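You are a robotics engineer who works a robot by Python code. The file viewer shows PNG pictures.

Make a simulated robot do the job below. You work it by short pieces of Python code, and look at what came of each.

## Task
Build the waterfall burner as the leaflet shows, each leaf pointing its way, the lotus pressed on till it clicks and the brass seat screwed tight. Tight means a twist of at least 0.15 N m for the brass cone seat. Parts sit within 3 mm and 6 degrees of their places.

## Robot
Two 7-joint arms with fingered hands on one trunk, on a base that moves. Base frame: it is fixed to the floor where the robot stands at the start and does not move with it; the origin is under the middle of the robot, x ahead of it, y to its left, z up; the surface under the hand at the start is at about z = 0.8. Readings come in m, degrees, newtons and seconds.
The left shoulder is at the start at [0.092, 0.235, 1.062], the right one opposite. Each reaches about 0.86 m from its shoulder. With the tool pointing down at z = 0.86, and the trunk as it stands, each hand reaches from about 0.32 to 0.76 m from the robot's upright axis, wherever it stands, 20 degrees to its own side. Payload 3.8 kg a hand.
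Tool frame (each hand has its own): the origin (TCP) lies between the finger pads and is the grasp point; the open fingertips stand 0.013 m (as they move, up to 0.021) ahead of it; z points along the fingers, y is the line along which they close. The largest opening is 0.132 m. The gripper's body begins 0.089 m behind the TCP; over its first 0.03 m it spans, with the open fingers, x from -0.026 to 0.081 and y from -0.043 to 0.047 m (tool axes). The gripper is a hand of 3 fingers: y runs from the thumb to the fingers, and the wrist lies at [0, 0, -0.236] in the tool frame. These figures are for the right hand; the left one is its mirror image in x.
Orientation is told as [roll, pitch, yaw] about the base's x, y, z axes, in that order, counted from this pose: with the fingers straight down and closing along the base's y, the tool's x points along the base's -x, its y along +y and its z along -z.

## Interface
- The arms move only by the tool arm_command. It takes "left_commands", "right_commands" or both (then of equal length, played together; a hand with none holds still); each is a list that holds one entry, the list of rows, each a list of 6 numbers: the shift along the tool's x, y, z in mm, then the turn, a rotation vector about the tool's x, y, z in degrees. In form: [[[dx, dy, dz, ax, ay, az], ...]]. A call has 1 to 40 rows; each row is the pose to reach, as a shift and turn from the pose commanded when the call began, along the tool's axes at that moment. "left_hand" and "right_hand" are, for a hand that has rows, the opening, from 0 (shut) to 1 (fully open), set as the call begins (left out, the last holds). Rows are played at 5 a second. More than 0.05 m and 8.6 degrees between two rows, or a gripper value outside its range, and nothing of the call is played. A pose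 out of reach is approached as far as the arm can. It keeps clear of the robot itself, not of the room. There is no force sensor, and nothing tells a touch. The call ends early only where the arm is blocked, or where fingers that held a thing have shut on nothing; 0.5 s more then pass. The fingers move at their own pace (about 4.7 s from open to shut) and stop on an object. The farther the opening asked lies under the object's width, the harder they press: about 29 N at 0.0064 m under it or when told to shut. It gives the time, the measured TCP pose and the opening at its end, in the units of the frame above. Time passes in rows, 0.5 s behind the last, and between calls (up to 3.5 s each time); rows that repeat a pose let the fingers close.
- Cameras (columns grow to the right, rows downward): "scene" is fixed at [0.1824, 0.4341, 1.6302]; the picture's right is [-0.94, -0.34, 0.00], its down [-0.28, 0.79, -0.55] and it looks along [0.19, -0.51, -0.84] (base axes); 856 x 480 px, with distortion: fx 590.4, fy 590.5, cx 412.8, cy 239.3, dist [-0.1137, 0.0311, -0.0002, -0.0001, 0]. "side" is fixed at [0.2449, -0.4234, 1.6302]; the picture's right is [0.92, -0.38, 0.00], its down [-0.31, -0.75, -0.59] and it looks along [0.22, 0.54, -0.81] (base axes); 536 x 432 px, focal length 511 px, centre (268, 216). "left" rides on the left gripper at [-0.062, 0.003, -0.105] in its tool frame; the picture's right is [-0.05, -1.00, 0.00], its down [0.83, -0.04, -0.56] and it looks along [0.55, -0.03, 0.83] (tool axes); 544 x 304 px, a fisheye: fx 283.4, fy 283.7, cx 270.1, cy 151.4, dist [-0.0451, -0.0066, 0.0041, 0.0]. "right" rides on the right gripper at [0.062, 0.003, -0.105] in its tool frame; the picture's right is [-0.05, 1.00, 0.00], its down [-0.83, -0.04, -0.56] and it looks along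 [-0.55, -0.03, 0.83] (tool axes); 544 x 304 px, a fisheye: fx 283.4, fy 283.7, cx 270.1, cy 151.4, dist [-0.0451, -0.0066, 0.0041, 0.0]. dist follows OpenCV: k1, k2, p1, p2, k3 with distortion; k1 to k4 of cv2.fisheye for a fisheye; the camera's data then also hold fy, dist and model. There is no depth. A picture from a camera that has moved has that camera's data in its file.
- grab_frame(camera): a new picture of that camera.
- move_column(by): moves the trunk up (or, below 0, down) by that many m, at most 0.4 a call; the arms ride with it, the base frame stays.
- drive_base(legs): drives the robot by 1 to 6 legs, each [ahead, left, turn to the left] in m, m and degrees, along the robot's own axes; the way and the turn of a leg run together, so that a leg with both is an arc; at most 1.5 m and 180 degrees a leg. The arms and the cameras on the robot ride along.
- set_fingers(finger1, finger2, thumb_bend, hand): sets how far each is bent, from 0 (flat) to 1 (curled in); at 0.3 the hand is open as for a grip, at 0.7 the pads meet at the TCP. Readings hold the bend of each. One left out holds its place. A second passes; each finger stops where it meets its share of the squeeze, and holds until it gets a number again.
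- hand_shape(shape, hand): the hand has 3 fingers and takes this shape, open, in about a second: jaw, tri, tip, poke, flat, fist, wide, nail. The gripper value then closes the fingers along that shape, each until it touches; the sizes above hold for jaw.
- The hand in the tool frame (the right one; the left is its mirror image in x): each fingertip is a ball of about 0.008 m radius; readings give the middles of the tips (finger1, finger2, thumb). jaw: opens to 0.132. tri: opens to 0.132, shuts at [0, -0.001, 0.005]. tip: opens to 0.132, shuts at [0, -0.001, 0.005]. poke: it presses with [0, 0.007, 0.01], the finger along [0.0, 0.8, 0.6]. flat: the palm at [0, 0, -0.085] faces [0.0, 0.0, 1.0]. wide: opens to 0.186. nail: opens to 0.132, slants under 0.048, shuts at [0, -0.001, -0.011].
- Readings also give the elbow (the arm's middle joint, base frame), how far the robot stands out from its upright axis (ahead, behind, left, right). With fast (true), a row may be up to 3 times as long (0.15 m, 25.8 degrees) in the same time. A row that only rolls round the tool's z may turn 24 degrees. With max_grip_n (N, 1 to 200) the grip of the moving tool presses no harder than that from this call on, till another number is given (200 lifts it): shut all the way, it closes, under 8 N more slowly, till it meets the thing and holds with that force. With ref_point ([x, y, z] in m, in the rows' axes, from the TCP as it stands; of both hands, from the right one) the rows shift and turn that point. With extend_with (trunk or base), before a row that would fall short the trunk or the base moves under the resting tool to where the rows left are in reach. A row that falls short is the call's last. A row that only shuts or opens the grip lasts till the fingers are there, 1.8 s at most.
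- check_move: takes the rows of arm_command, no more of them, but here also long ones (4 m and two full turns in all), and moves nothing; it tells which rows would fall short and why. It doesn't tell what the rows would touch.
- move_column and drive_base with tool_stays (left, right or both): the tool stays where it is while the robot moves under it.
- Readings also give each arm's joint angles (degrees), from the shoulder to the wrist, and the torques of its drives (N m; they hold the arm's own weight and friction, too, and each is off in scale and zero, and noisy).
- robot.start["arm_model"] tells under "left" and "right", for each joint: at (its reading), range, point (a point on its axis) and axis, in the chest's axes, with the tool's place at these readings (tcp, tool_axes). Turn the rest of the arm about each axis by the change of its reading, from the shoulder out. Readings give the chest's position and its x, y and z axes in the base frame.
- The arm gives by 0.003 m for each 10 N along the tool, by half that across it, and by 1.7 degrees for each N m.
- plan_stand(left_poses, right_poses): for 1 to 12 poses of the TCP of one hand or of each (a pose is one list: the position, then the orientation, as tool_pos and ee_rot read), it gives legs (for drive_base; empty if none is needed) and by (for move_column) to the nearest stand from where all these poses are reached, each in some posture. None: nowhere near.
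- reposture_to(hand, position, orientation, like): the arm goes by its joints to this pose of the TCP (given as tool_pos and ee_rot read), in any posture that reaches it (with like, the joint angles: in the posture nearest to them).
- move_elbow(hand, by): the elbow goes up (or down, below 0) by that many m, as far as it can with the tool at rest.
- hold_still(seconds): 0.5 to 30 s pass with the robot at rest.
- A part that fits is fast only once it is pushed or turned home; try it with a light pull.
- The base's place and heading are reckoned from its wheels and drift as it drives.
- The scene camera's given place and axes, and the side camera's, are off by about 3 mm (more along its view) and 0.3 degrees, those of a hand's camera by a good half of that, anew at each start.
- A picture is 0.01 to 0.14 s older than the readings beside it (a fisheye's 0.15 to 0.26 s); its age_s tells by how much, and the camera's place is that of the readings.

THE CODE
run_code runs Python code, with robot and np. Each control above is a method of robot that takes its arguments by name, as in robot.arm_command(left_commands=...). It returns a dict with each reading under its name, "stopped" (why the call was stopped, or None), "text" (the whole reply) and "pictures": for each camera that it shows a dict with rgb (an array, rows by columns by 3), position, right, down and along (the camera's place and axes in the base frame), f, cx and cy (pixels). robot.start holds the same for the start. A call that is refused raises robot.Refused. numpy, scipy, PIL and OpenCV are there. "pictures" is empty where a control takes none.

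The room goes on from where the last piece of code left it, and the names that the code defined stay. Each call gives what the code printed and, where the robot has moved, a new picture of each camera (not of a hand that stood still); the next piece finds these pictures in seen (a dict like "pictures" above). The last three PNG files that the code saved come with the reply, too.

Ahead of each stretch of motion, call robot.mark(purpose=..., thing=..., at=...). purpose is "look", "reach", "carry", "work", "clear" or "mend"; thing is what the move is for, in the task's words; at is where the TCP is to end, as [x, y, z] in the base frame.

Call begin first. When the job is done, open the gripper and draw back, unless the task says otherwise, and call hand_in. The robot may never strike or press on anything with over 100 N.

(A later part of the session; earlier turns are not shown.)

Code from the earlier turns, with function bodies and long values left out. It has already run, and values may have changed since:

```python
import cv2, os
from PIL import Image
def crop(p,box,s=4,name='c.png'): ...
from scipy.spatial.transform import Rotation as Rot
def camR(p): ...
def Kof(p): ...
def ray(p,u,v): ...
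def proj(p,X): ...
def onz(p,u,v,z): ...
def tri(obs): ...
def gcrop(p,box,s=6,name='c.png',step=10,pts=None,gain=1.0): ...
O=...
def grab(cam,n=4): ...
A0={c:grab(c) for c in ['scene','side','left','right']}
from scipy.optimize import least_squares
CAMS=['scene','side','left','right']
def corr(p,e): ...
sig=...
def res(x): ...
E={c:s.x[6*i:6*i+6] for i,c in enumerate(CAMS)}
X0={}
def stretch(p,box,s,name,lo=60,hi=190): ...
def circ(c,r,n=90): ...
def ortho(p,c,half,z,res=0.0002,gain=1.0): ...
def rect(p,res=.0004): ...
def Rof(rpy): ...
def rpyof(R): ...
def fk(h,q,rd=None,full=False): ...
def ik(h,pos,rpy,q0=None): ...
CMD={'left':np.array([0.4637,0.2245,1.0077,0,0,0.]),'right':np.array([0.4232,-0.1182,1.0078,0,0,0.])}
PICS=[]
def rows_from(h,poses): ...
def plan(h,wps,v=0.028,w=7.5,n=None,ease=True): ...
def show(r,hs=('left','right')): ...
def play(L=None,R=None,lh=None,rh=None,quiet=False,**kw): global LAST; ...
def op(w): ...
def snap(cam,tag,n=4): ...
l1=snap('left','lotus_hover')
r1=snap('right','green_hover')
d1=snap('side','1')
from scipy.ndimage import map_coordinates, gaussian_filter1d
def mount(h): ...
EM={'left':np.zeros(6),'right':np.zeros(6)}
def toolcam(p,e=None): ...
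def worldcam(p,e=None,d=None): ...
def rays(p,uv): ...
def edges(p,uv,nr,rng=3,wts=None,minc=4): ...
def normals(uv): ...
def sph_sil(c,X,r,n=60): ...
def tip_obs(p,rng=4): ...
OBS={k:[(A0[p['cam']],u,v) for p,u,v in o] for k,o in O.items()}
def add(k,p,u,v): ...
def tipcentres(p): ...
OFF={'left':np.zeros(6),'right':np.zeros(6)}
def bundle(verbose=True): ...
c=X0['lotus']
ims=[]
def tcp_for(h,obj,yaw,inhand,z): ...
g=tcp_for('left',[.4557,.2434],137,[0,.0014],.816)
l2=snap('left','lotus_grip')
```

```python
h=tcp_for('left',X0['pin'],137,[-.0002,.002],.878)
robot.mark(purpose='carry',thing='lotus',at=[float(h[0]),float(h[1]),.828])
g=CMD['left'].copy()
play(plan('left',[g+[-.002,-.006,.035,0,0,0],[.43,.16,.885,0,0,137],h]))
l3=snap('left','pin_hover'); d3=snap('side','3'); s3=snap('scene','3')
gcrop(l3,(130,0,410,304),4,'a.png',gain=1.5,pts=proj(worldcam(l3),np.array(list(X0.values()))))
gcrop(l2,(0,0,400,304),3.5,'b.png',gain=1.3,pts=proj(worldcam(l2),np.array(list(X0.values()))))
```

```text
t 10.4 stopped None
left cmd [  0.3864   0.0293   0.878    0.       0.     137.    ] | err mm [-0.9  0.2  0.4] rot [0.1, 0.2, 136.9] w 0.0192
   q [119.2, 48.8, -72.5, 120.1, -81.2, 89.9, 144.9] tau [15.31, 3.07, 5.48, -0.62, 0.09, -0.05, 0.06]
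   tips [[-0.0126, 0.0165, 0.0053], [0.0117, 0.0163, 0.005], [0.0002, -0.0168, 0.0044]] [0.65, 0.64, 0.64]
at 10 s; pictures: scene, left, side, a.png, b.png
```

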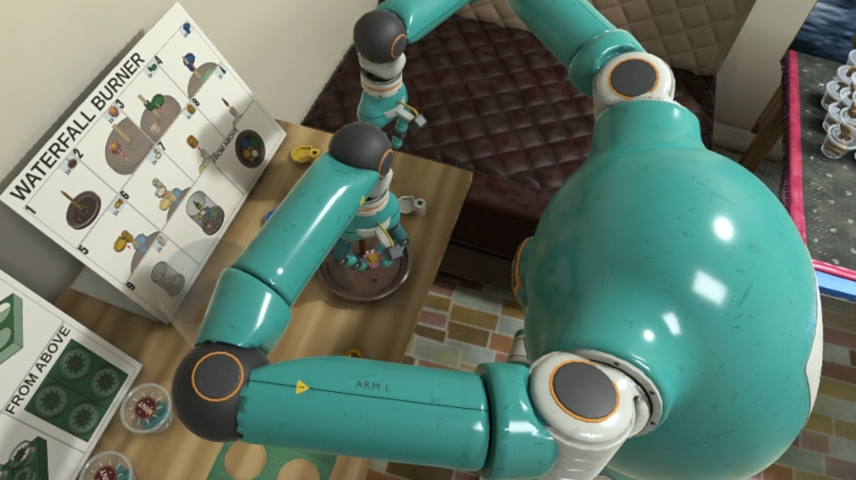

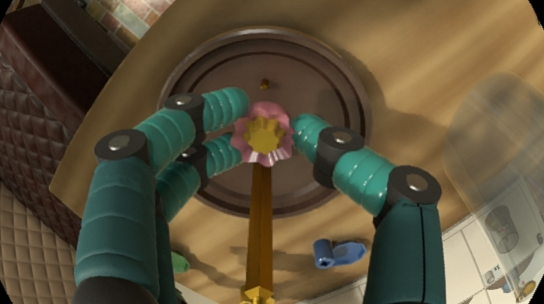

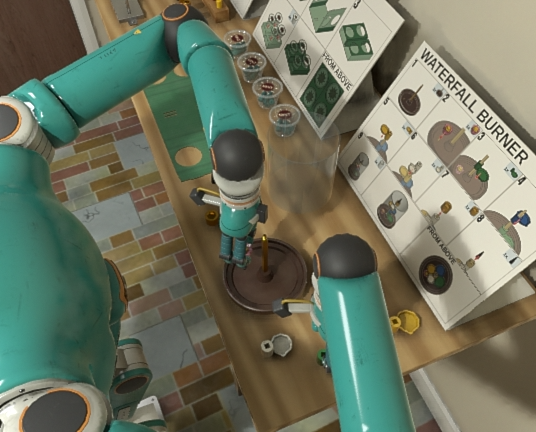

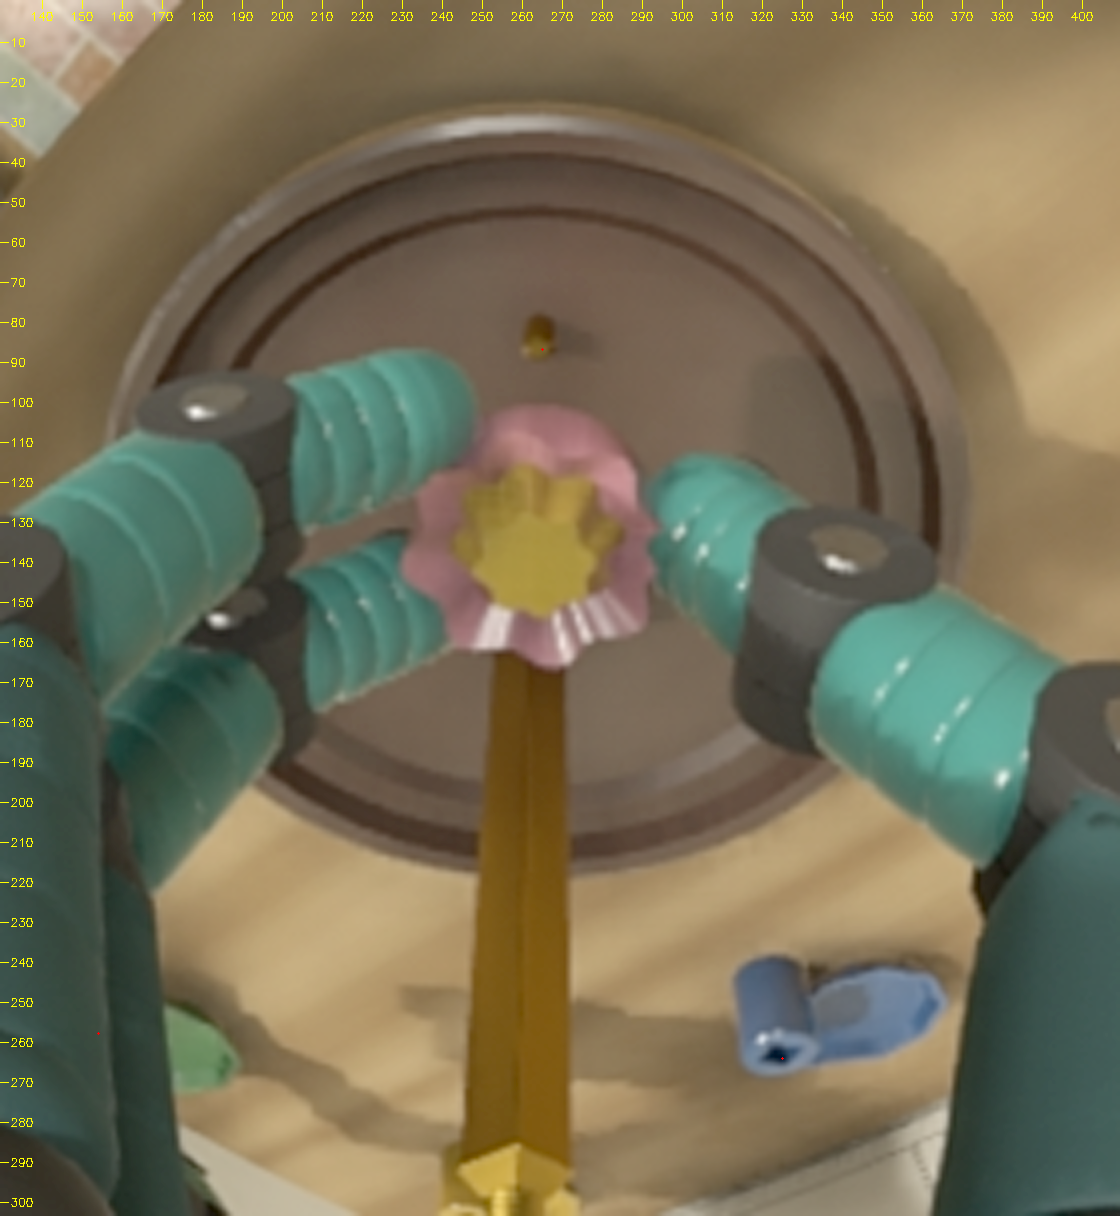

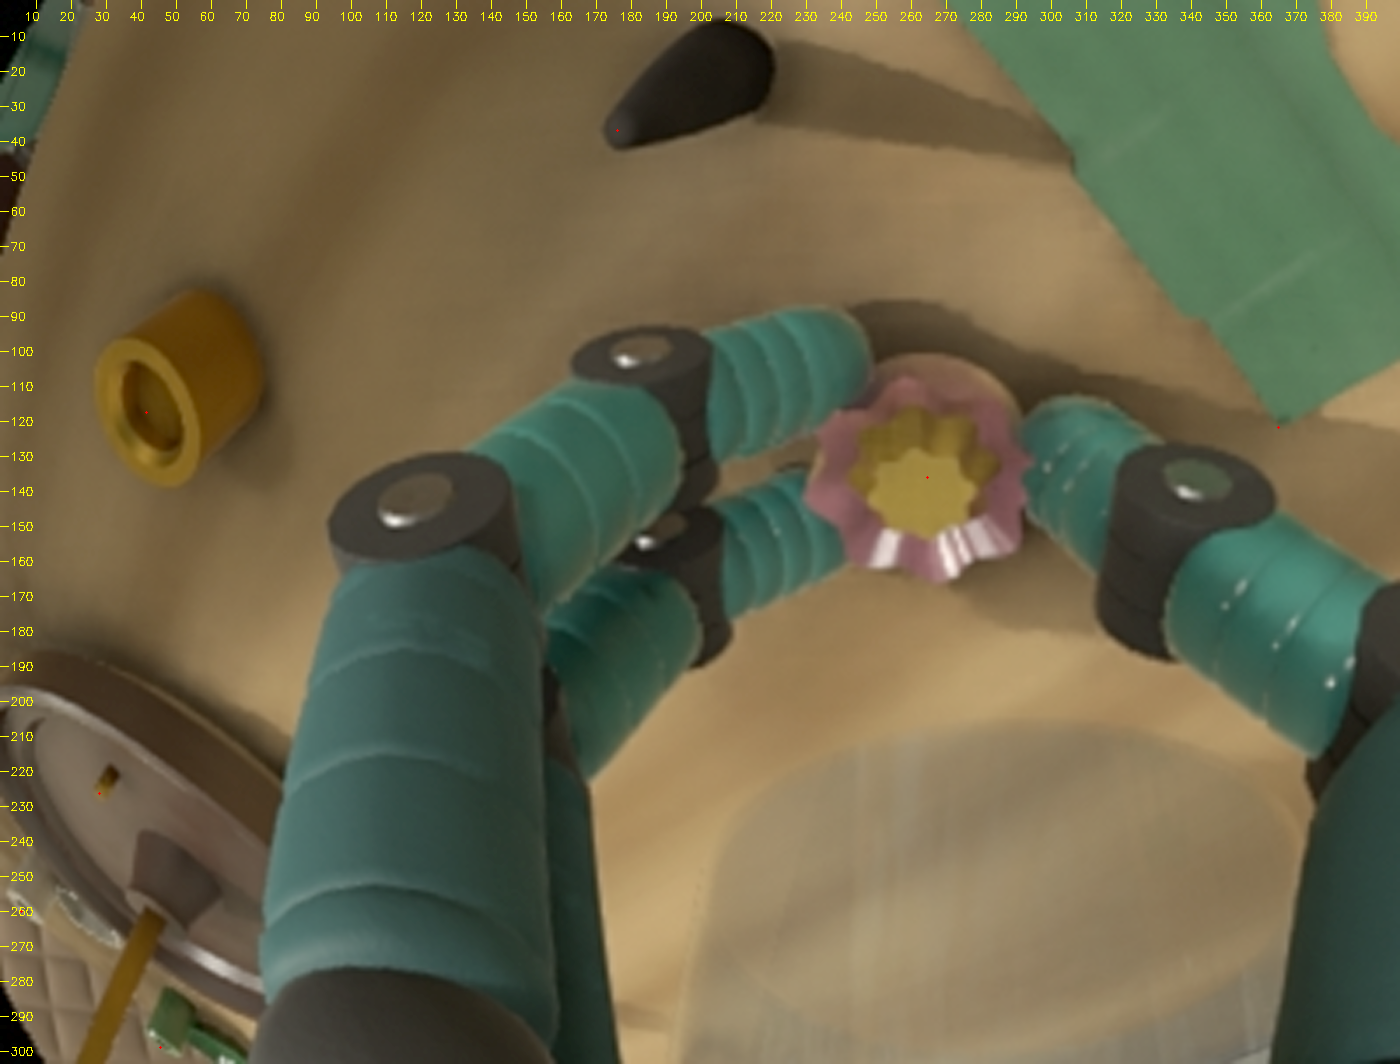

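```python
add('card1',l2,365.2,121.0); add('seat',l2,41.9,117.0); add('cone',l2,176.3,37.3); add('pin',l2,28.4,225.8)
add('pin',l3,263.8,86.3); add('blue',l3,323.5,263.0)
bundle()
tc=toolcam(l3)
pet=np.array([(483,335),(645,372),(741,500),(700,680),(548,748),(372,712),(277,575),(335,405)])/7-.5+[190,60]
yel=np.array([(500,477),(582,490),(625,558),(604,630),(527,662),(440,643),(404,577),(424,510)])/7-.5+[190,60]
for nm,pts in (('pet',pet),('yel',yel)):
    for z in (0,-.001,-.002,-.004,-.006):
        Q=np.array([onz(tc,u,v,z) for u,v in pts]); print(nm,z,Q.mean(0)*1000,np.linalg.norm(Q-Q.mean(0),axis=1).mean())
w=worldcam(l3); print(onz(w,263.8,86.3,X0['pin'][2]))
pts=np.vstack([proj(w,circ([*X0['pin'][:2],z],.002,12)) for z in (.812,.8193)])
a=gcrop(l3,(244,64,284,104),15,None,pts=pts,gain=1.5)
w=worldcam(l2); pts=np.vstack([proj(w,circ([*X0['pin'][:2],z],.002,12)) for z in (.812,.8193)])
b=gcrop(l2,(10,204,50,244),15,None,pts=pts,gain=1.5)
Image.fromarray(np.hstack([a,b])).save('a.png')
c=CMD['left'][:3]+l3['d'][:3]+Rof(CMD['left'][3:])@[-.0002,.002,0]
w=worldcam(s3); pts=np.vstack([proj(w,circ(c+[0,0,z],r_,16)) for z,r_ in ((.0015,.0142),(-.016,.009))])
gcrop(s3,(350,240,400,290),16,'b.png',pts=pts,gain=1.4)
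```

```text
scene [-0.25  3.08 -1.56] [-0.22  0.52  0.08]
side [ 0.9   2.36 -0.9 ] [-0.18  0.03  0.02]
left [ 0.09  0.07 -0.1 ] [-0.04  0.19  0.21]
right [-0.59  0.12 -2.62] [-0.4   0.18 -0.17]
offL [-0.09 -0.08  0.68] [-0.07 -0.01 -0.02]
offR [-0.33 -0.07 -0.02] [-0.02  0.   -0.01]
left start [0.05 0.11 0.69] [-0.06 -0.   -0.03]
right start [-0.16 -0.08  0.1 ] [-0.04 -0.01 -0.11]
left lotus_hover [-0.62 -0.74  0.56] [-0.13 -0.01 -0.01]
right green_hover [-0.57 -0.08 -0.14] [-0.07  0.04  0.02]
left lotus_grip [-0.18 -0.22  0.72] [-0.16 -0.04 -0.09]
left pin_hover [0.24 0.32 0.82] [-0.12 -0.05 -0.02]
yellow [ 0.5803 -0.1725  0.8264] [0.1 0.1 0.  0.1]
blue [ 0.5595 -0.0438  0.8264] [0.4 0.3 0.4 0.2 0.3]
green [ 0.4433 -0.1784  0.8263] [0.2 0.2 0.2 0.3 0.1]
white [ 0.3645 -0.1302  0.8264] [0.2 0.1 0.4]
post [0.4134 0.0008 0.9422] [0.3 0.1 0.3]
pin [0.3844 0.0274 0.8198] [0.1 0.3 0.1 0.  0. ]
seat [0.3658 0.1611 0.8189] [0.5 0.3 0.  0.1 0.2 0.1]
lotus [0.4555 0.2433 0.8171] [0.2 0.2 0.1 0.2]
cone [0.4021 0.2549 0.8406] [0.1 0.5 0.1 0.1 0.2 0.1]
card1 [0.4884 0.2809 0.8009] [0.1 0.4 0.5 0.4 0.1 0.2]
card2 [0.3381 0.281  0.8009] [0.2 0.2 0.3 0.1]
card3 [0.3386 0.6968 0.8009] [0.1 0.1]
h1 [0.453  0.3436 0.8009] [0.1 0. ]
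h2 [0.3731 0.3439 0.801 ] [0.2 0.1]
h3 [0.454  0.6328 0.8009] [0.1 0.1]
h4 [0.3737 0.633  0.8009] [0.2 0.1]
leafletc [ 0.662  -0.2139  0.803 ] [0.1 0.5 0.6]
fa [ 0.6844 -0.1291  0.8443] [0.2 0.2 0.3]
pet 0 [ 1.2546  2.6036 -0.    ] 0.01494642976796119
pet -0.001 [ 0.6537  2.6084 -1.    ] 0.014804247384748163
pet -0.002 [ 0.0529  2.6133 -2.    ] 0.014662065001535135
pet -0.004 [-1.1488  2.623  -4.    ] 0.014377700235109078
pet -0.006 [-2.3505  2.6328 -6.    ] 0.014093335468683021
yel 0 [ 2.8616  2.4824 -0.    ] 0.006996988805809874
yel -0.001 [ 2.2455  2.4884 -1.    ] 0.006930427857197419
yel -0.002 [ 1.6293  2.4944 -2.    ] 0.006863866908584963
yel -0.004 [ 0.3971  2.5064 -4.    ] 0.006730745011360057
yel -0.006 [-0.8352  2.5185 -6.    ] 0.006597623114135148
[0.3844 0.0274 0.8198]
at 10 s; pictures: a.png, b.png
```

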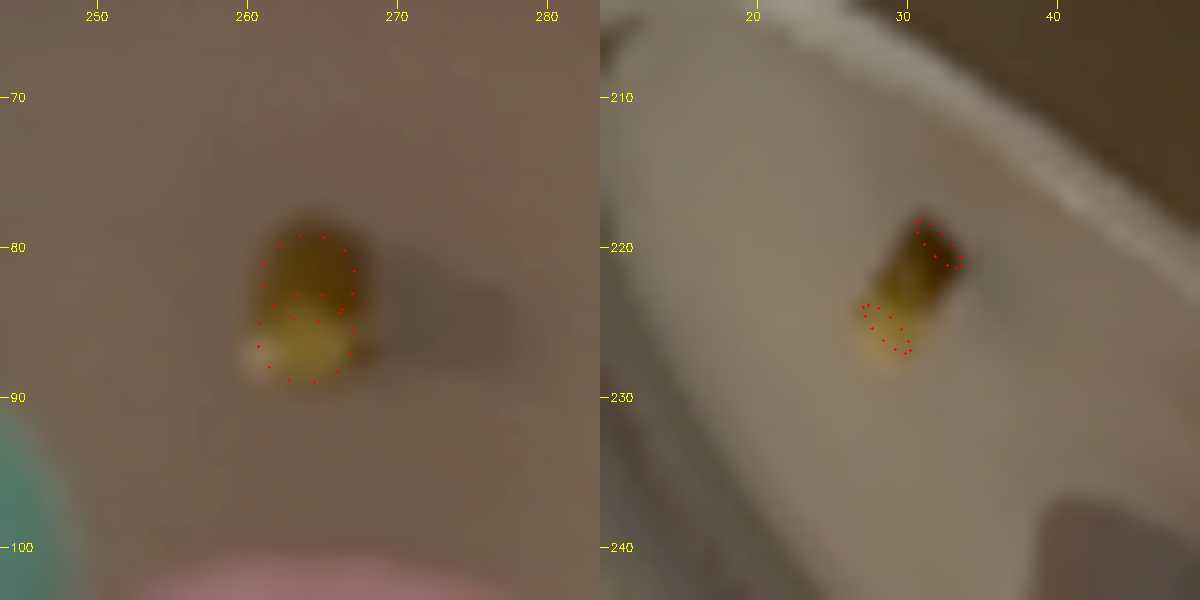

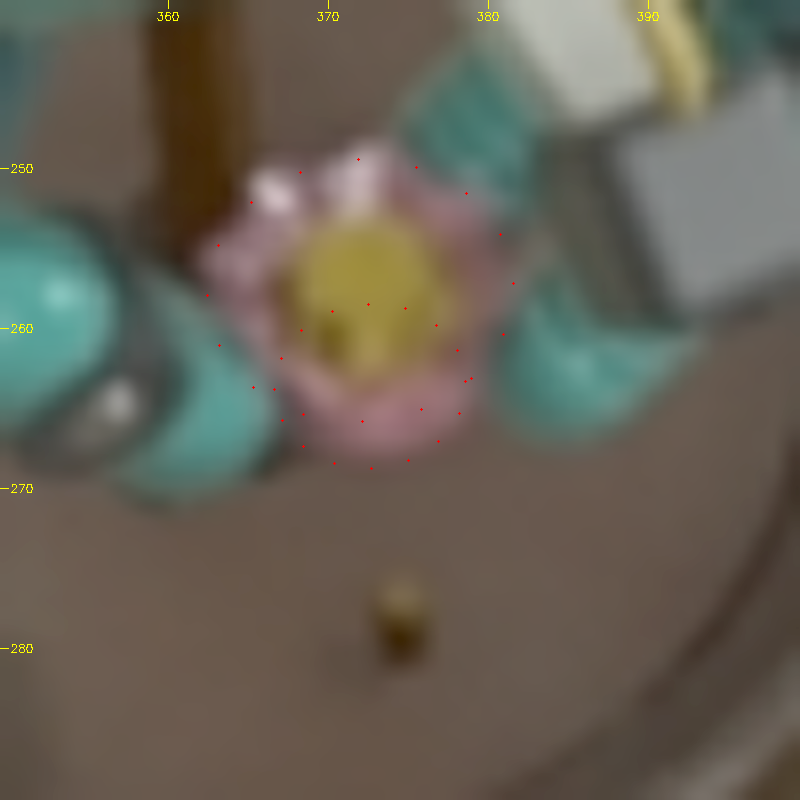

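```python
def jac(h,rd):
    q=np.array(rd[h+'_joint angles'],float); p0,R0=fk(h,q,rd); J=np.zeros((6,7))
    for i in range(7):
        q2=q.copy(); q2[i]+=.05; p,R=fk(h,q2,rd); J[:,i]=np.r_[p-p0,Rot.from_matrix(R@np.linalg.inv(R0)).as_rotvec()]/np.radians(.05)
    return J
def force(h,rd,ref):
    J=jac(h,rd); dt=np.array(rd[h+'_joint torques'])-ref[h+'_joint torques']; w=1/np.array([.6,.6,.5,.4,.08,.08,.08])
    return np.round(np.linalg.lstsq(J[:3].T*w[:,None],dt*w,rcond=None)[0],1),np.round(dt,2)
def tcp_for(h,obj,yaw,inhand,z,d=None):
    d=OFF[h] if d is None else d
    R=Rof([0,0,yaw]); p=np.array([obj[0],obj[1],0.])-R@np.array([inhand[0],inhand[1],0])-d[:3]
    return np.array([p[0],p[1],z,0,0,yaw])
def atz(g,z): g=np.array(g,float); g[2]=z; return g
g=tcp_for('left',X0['pin'],137,[0,.0025],.84,l3['d']); print(g)
r=play(plan('left',[g],v=.016)+[atz(g,z) for z in (.837,.8345,.832,.8295,.827)])
print(force('left',r,l3['rd']))
l4=snap('left','lotus_on'); s4=snap('scene','4')
gcrop(l4,(130,0,410,304),4,'a.png',gain=1.5,pts=proj(worldcam(l4),np.array([[*X0['pin'][:2],z] for z in (.811,.82,.8295,.832)])))
```

```text
[  0.3859   0.0289   0.84     0.       0.     137.    ]
t 12.8 stopped None
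left cmd [  0.3859   0.0289   0.827    0.       0.     137.    ] | err mm [ 0.1 -0.   0.4] rot [0.1, 0.1, 136.9] w 0.0195
   q [115.1, 47.4, -77.3, 120.8, -88.0, 85.8, 145.6] tau [14.56, 2.85, 5.14, -0.12, -0.73, -0.78, 0.01]
   tips [[-0.0116, 0.016, 0.0032], [0.0117, 0.0163, 0.005], [0.0, -0.0181, 0.0036]] [0.65, 0.65, 0.64]
(array([ 2.7, -3.5, -4.8]), array([-0.75, -0.22, -0.34,  0.5 , -0.82, -0.73, -0.05]))
at 13 s; pictures: scene, left, side, a.png
```

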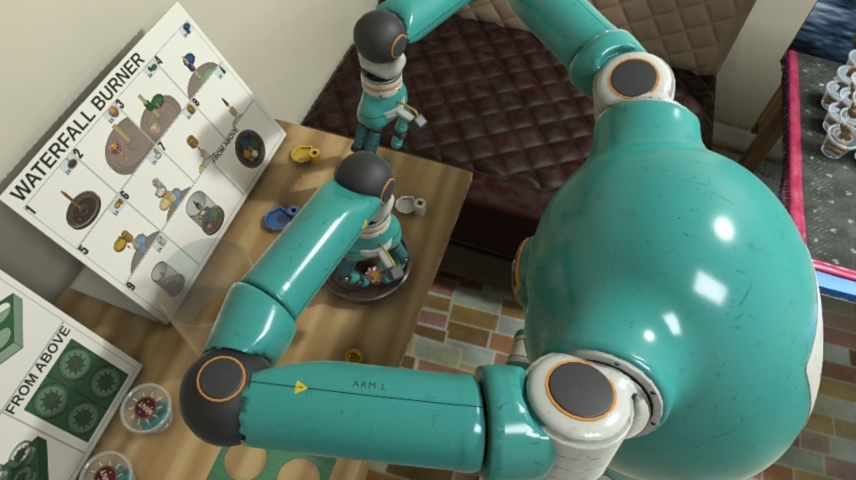

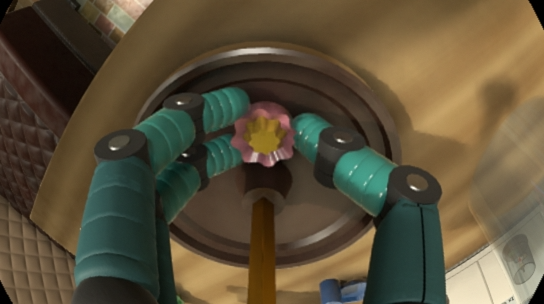

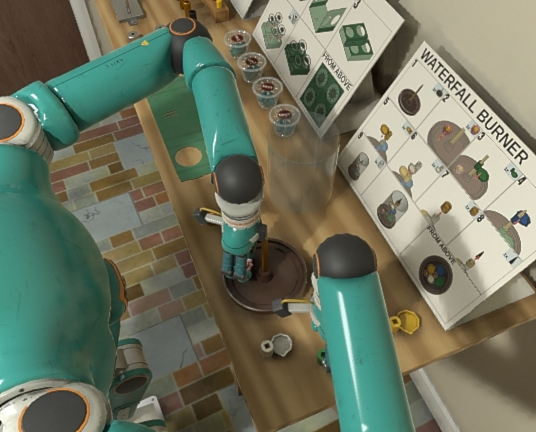

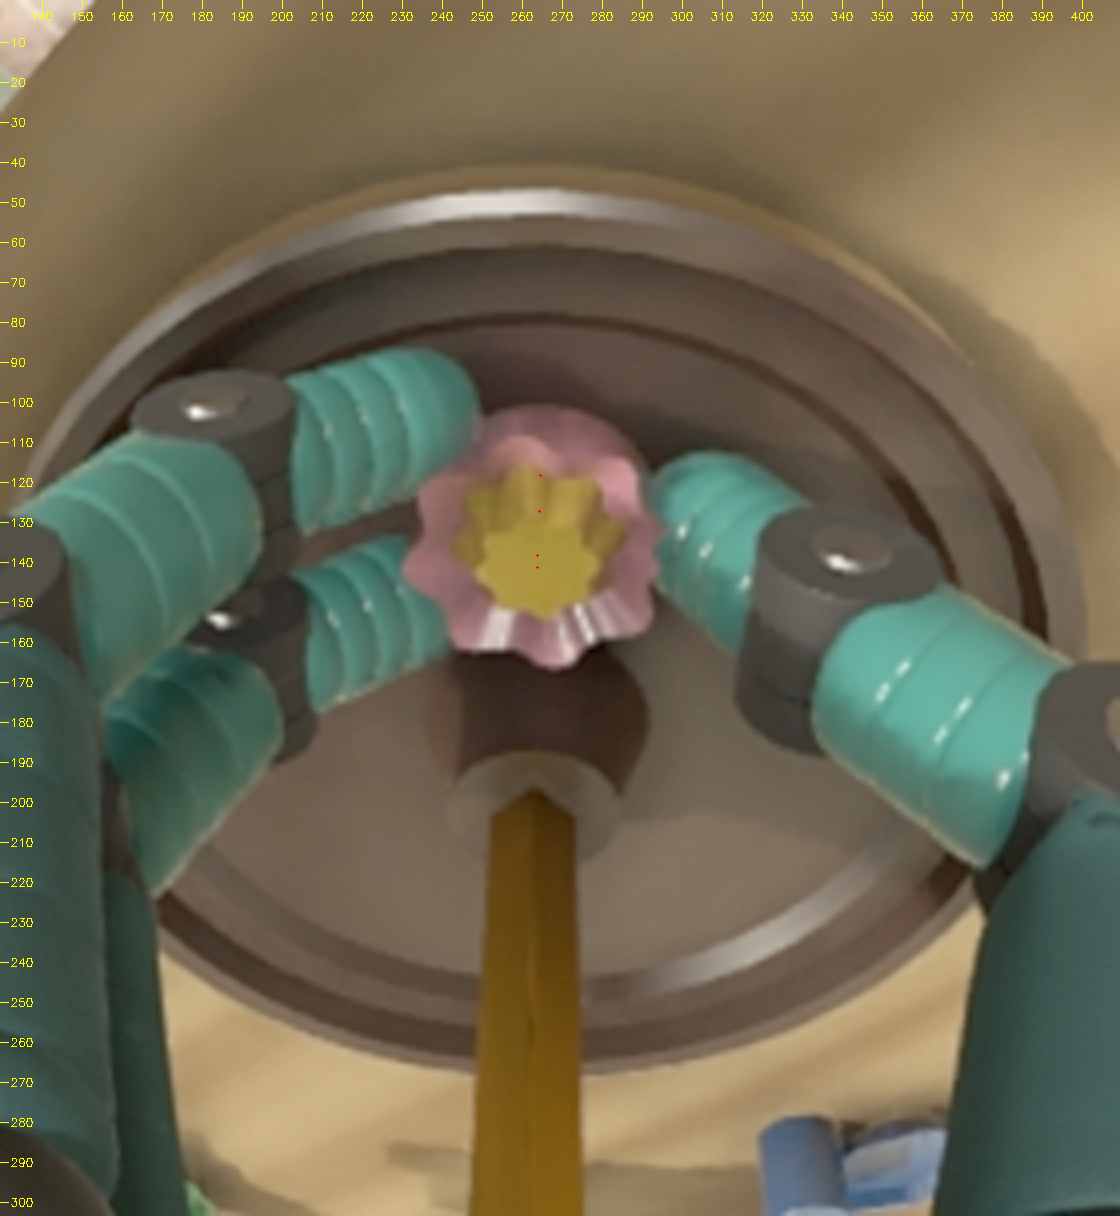

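```python
g=CMD['left']+[-.0004,.0005,0,0,0,0]
robot.mark(purpose='work',thing='lotus',at=[float(g[0]),float(g[1]),.822])
r=play([atz(g,z) for z in (.8258,.8245,.8232,.822)],lh=0,max_grip_n=28)
print(force('left',r,l3['rd']))
l5=snap('left','lotus_press'); s5=snap('scene','5')
def shift(a,b,box):
    x0,y0,x1,y1=box; A=a['rgbf'].mean(2).astype(np.float32); B=b['rgbf'].mean(2).astype(np.float32)
    M=np.array([[1,0,x0],[0,1,y0]],np.float32)
    m=cv2.matchTemplate(B[max(y0-12,0):y1+12,max(x0-12,0):x1+12],A[y0:y1,x0:x1],cv2.TM_CCOEFF_NORMED); _,_,_,loc=cv2.minMaxLoc(m); M[0,2]=max(x0-12,0)+loc[0]; M[1,2]=max(y0-12,0)+loc[1]
    try: cc,M=cv2.findTransformECC(A[y0:y1,x0:x1],B,M,cv2.MOTION_TRANSLATION,(3,100,1e-6),None,1)
    except cv2.error: cc=-1
    return np.round([M[0,2]-x0,M[1,2]-y0,cc],2)
LB=(243,112,286,160); BB=(236,178,296,225); RB=(200,36,330,84)
for nm,b in (('lotus',LB),('boss',BB),('rim',RB)): print(nm,shift(l4,l5,b))
print('lotus l3->l4',shift(l3,l4,LB))
Image.fromarray(np.hstack([gcrop(p,(190,30,340,240),4,None,gain=1.5) for p in (l4,l5)])).save('a.png')
```

```text
t 13.8 stopped None
left cmd [  0.3855   0.0294   0.822    0.       0.     137.    ] | err mm [-0.9  0.4  4. ] rot [0.0, 0.3, 136.9] w 0.0203
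   q [114.8, 47.5, -77.4, 121.0, -88.4, 85.6, 145.7] tau [12.54, 2.21, 3.55, -0.04, -0.52, -0.96, 0.01]
   tips [[-0.0116, 0.016, 0.0032], [0.0117, 0.0163, 0.005], [0.0003, -0.0173, 0.003]] [0.66, 0.65, 0.64]
(array([  1.8,  -4.2, -10.4]), array([-2.77, -0.86, -1.93,  0.58, -0.61, -0.91, -0.05]))
lotus [-0.5   1.24  0.96]
boss [-1.03  3.74  1.  ]
rim [-1.17  3.    0.99]
lotus l3->l4 [0.57 0.21 0.96]
at 14 s; pictures: scene, side, a.png
```

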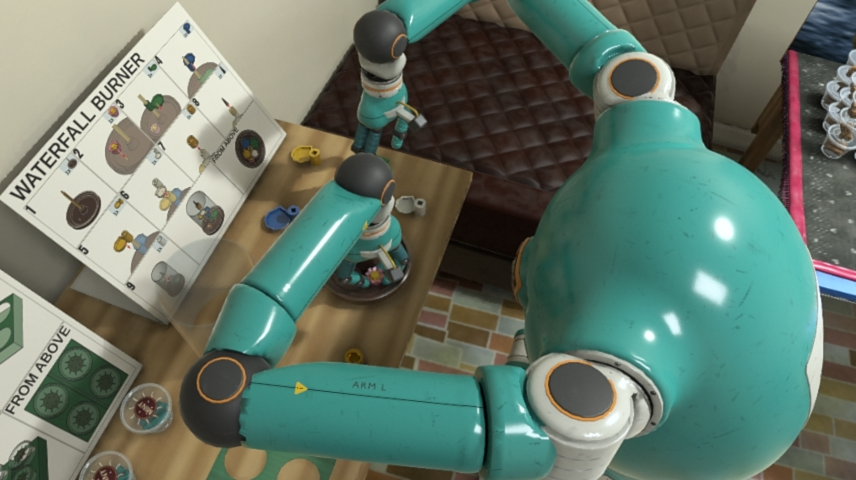

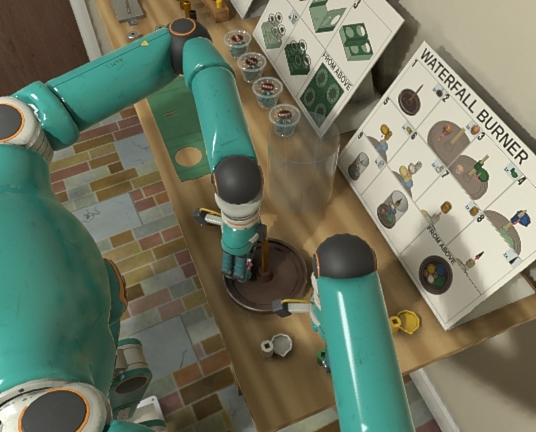

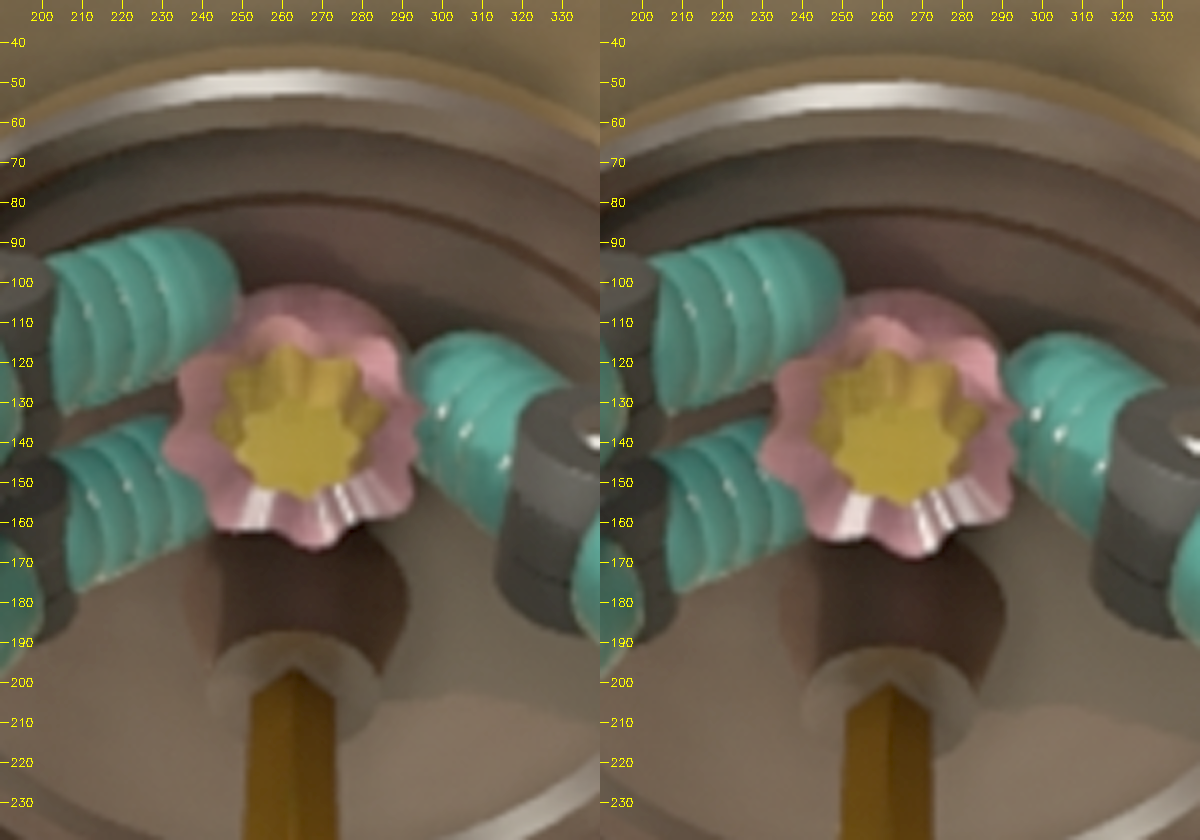

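```python
D=X0['post'][:2].copy()
def ring_pts(p,c,r,rng,wts,a0=0,a1=360,n=90,minc=2,w=None):
    w=w or worldcam(p); t=np.radians(np.linspace(a0,a1,n)); U=np.c_[np.cos(t),np.sin(t),0*t]
    uv=proj(w,np.array(c)+r*U); uo=proj(w,np.array(c)+(r+.001)*U)-uv; nr=normals(uv); nr*=np.sign((nr*uo).sum(1))[:,None]
    e,ok=edges(p,uv,nr,rng,wts,minc); Hh,Ww=p['rgb'].shape[:2]
    ok&=(uv[:,0]>4)&(uv[:,0]<Ww-5)&(uv[:,1]>4)&(uv[:,1]<Hh-5)
    return e[ok]
w=worldcam(l4)
pts=np.vstack([proj(w,circ([*D,z],r_,n)) for z,r_,n in ((.811,.016,40),(.8275,.0095,40),(.8125,.061,120),(.819,.0715,120),(.818,.077,120),(.8004,.077,120))])
gcrop(l4,(120,30,420,280),4,'a.png',pts=pts,gain=1.5)
w=worldcam(l2)
pts=np.vstack([proj(w,circ([*D,z],r_,n)) for z,r_,n in ((.811,.016,20),(.8275,.0095,20),(.8125,.061,60),(.819,.0715,60),(.818,.077,60),(.8004,.077,60))])
a=gcrop(l2,(0,180,90,304),8,None,pts=pts,gain=1.5)
w=worldcam(r1)
pts=np.vstack([proj(w,circ([*D,z],r_,n)) for z,r_,n in ((.811,.016,20),(.8275,.0095,20),(.8125,.061,60),(.819,.0715,60),(.818,.077,60),(.8004,.077,60))])
b=gcrop(r1,(395,0,544,100),7,'c.png',pts=pts,gain=1.5)
Image.fromarray(a).save('b.png')
```

```text
at 14 s; pictures: a.png, c.png, b.png
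```

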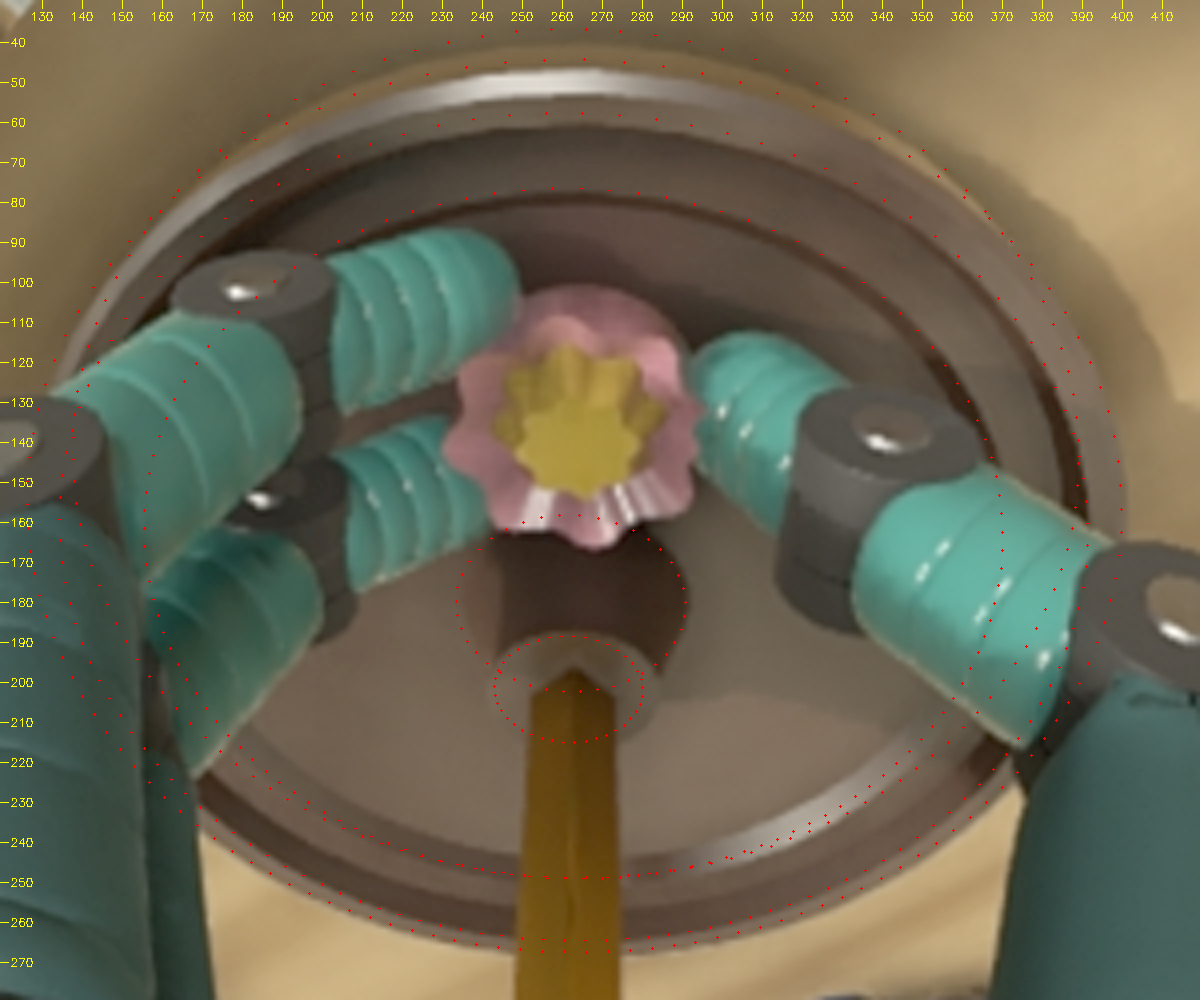

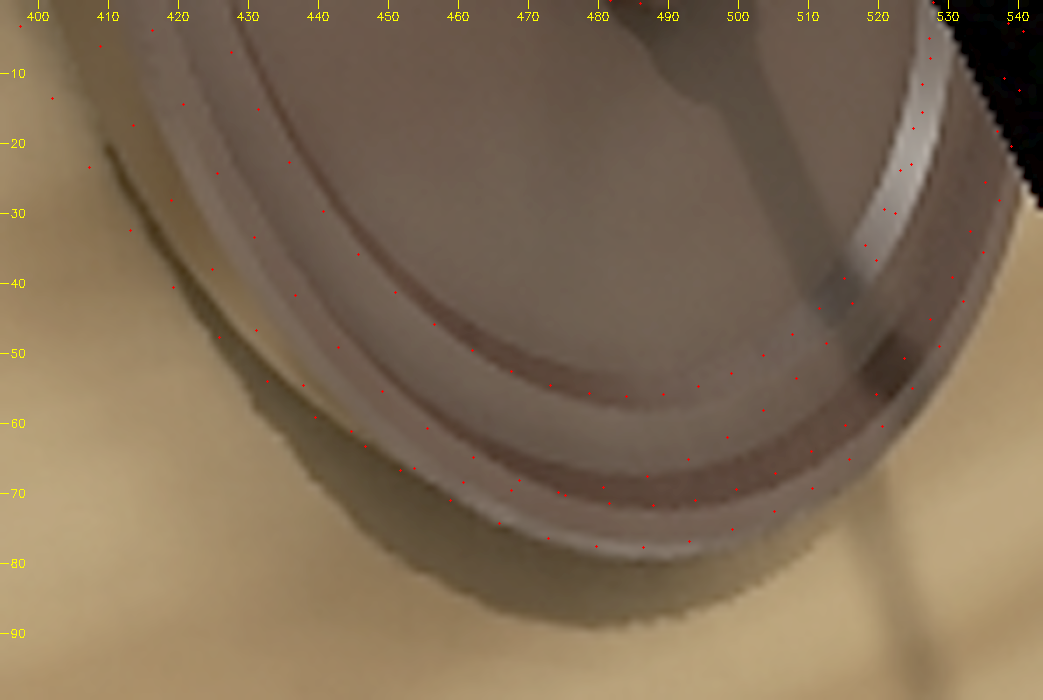

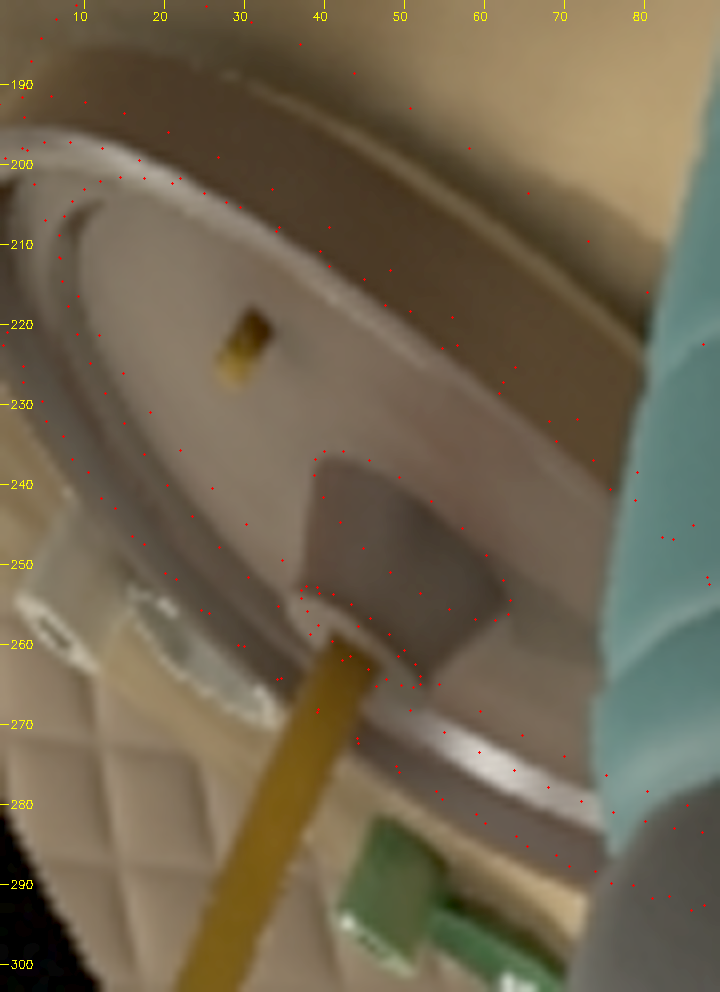

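```python
g=CMD['left']+[-.0002,.0003,0,0,0,0]
r=play([atz(g,z) for z in (.8203,.8186,.817)])
print(force('left',r,l3['rd']))
l6=snap('left','lotus_press2'); s6=snap('scene','6')
YB=(246,126,281,155)
for nm,b in (('lotus',LB),('yel',YB),('boss',BB),('rim',RB)): print(nm,shift(l4,l5,b),shift(l4,l6,b))
print('scene',shift(s4,s5,(366,268,381,281)),shift(s4,s6,(366,268,381,281)))
Image.fromarray(np.hstack([gcrop(p,(190,30,340,240),4,None,gain=1.5) for p in (l5,l6)])).save('a.png')
```

```text
t 14.7 stopped None
left cmd [  0.3853   0.0297   0.817    0.       0.     137.    ] | err mm [-0.6 -0.   8.5] rot [0.0, 0.6, 136.9] w 0.0208
   q [114.6, 47.6, -77.4, 121.2, -88.8, 85.5, 145.7] tau [9.42, 1.51, 0.41, 0.09, -0.3, -0.69, 0.0]
   tips [[-0.0116, 0.016, 0.0032], [0.0119, 0.0171, 0.0042], [0.0003, -0.0173, 0.003]] [0.66, 0.65, 0.64]
(array([  1.2,  -3. , -19.5]), array([-5.89, -1.56, -5.07,  0.71, -0.39, -0.64, -0.06]))
lotus [-0.5   1.24  0.96] [-0.94  2.61  0.94]
yel [-0.54  1.26  0.96] [-0.94  2.62  0.95]
boss [-1.03  3.74  1.  ] [-1.42  5.05  1.  ]
rim [-1.17  3.    0.99] [-1.63  3.72  0.99]
scene [0.23 0.38 0.95] [0.24 0.28 0.96]
at 15 s; pictures: scene, side, a.png
```

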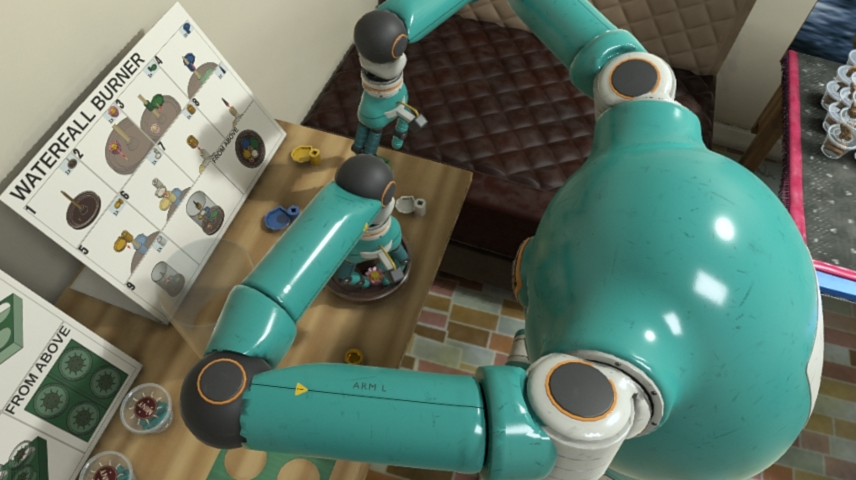

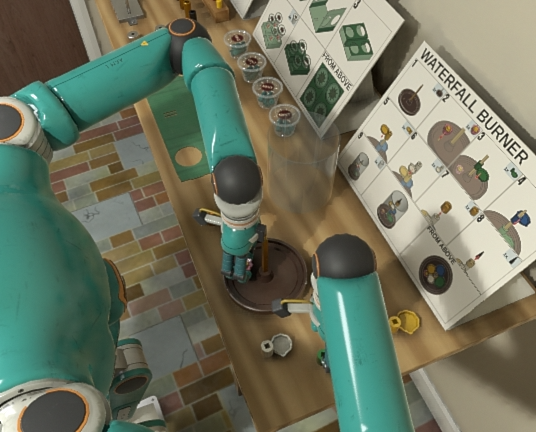

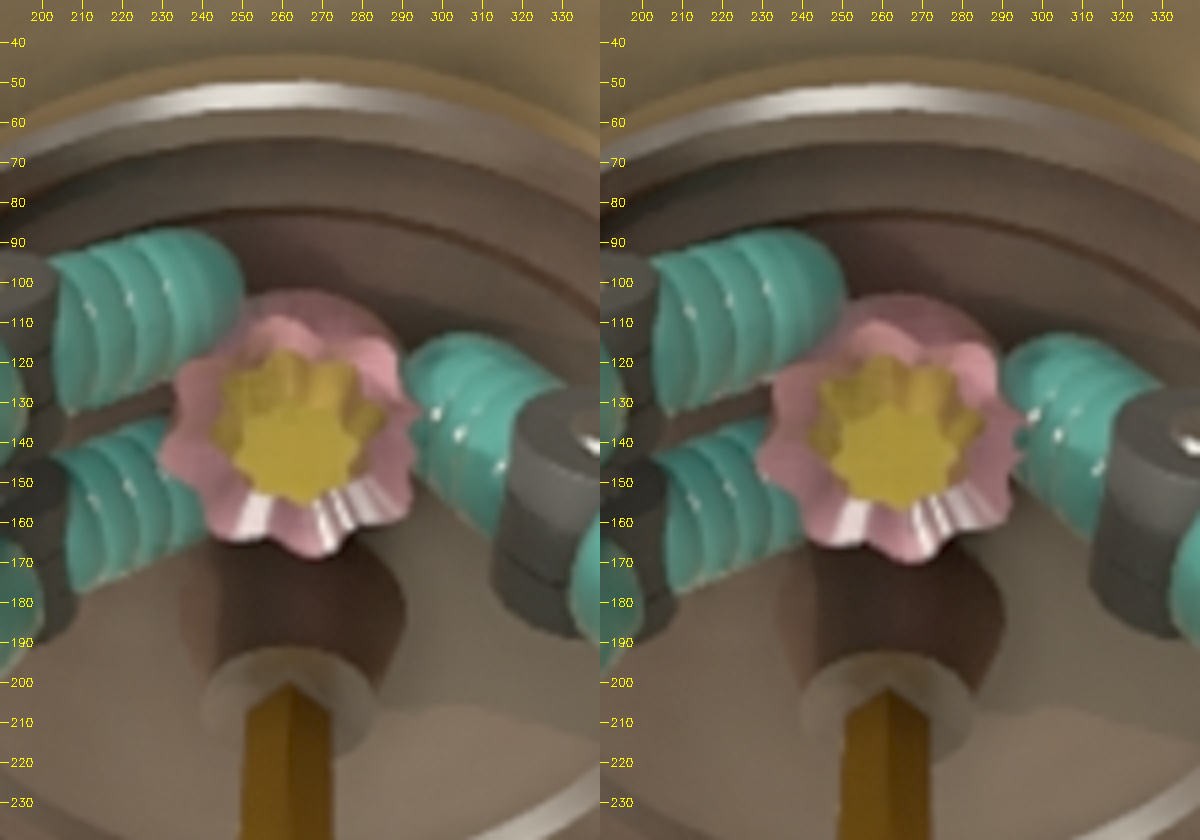

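```python
g=CMD['left'].copy()
r=play([atz(g,z) for z in (.822,.826,.8285)])
print(force('left',r,l3['rd']))
l7=snap('left','lotus_pull'); s7=snap('scene','7'); d7=snap('side','7'); r7=snap('right','7')
for nm,b in (('lotus',LB),('yel',YB),('boss',BB),('rim',RB),('blue',(316,274,372,292))): print(nm,shift(l5,l7,b))
print('right cam dish',shift(r1,r7,(430,30,530,85)), 'side dish',shift(d1,d7,(226,290,262,314)))
Image.fromarray(np.hstack([gcrop(p,(190,30,340,300),4,None,gain=1.5) for p in (l5,l7)])).save('a.png')
```

```text
t 15.8 stopped None
left cmd [  0.3853   0.0297   0.8285   0.       0.     137.    ] | err mm [ 0.9  0.4 -1.5] rot [0.2, 0.2, 136.9] w 0.0199
   q [114.9, 47.7, -77.1, 121.1, -88.1, 85.8, 145.6] tau [15.54, 4.06, 6.0, -0.23, 0.0, 0.18, -0.06]
   tips [[-0.0116, 0.016, 0.0032], [0.0118, 0.0173, 0.0054], [0.0003, -0.0173, 0.003]] [0.65, 0.65, 0.64]
(array([0.4, 1. , 1.7]), array([ 0.23,  0.99,  0.52,  0.39, -0.09,  0.23, -0.12]))
lotus [-0.49 -0.69  0.98]
yel [-0.51 -0.79  0.98]
boss [-0.31 -0.9   1.  ]
rim [-0.33 -0.09  1.  ]
blue [ 0.04 -0.44  1.  ]
right cam dish [-0.61  0.22  0.9 ] side dish [0.13 0.21 0.9 ]
at 16 s; pictures: scene, side, a.png
```

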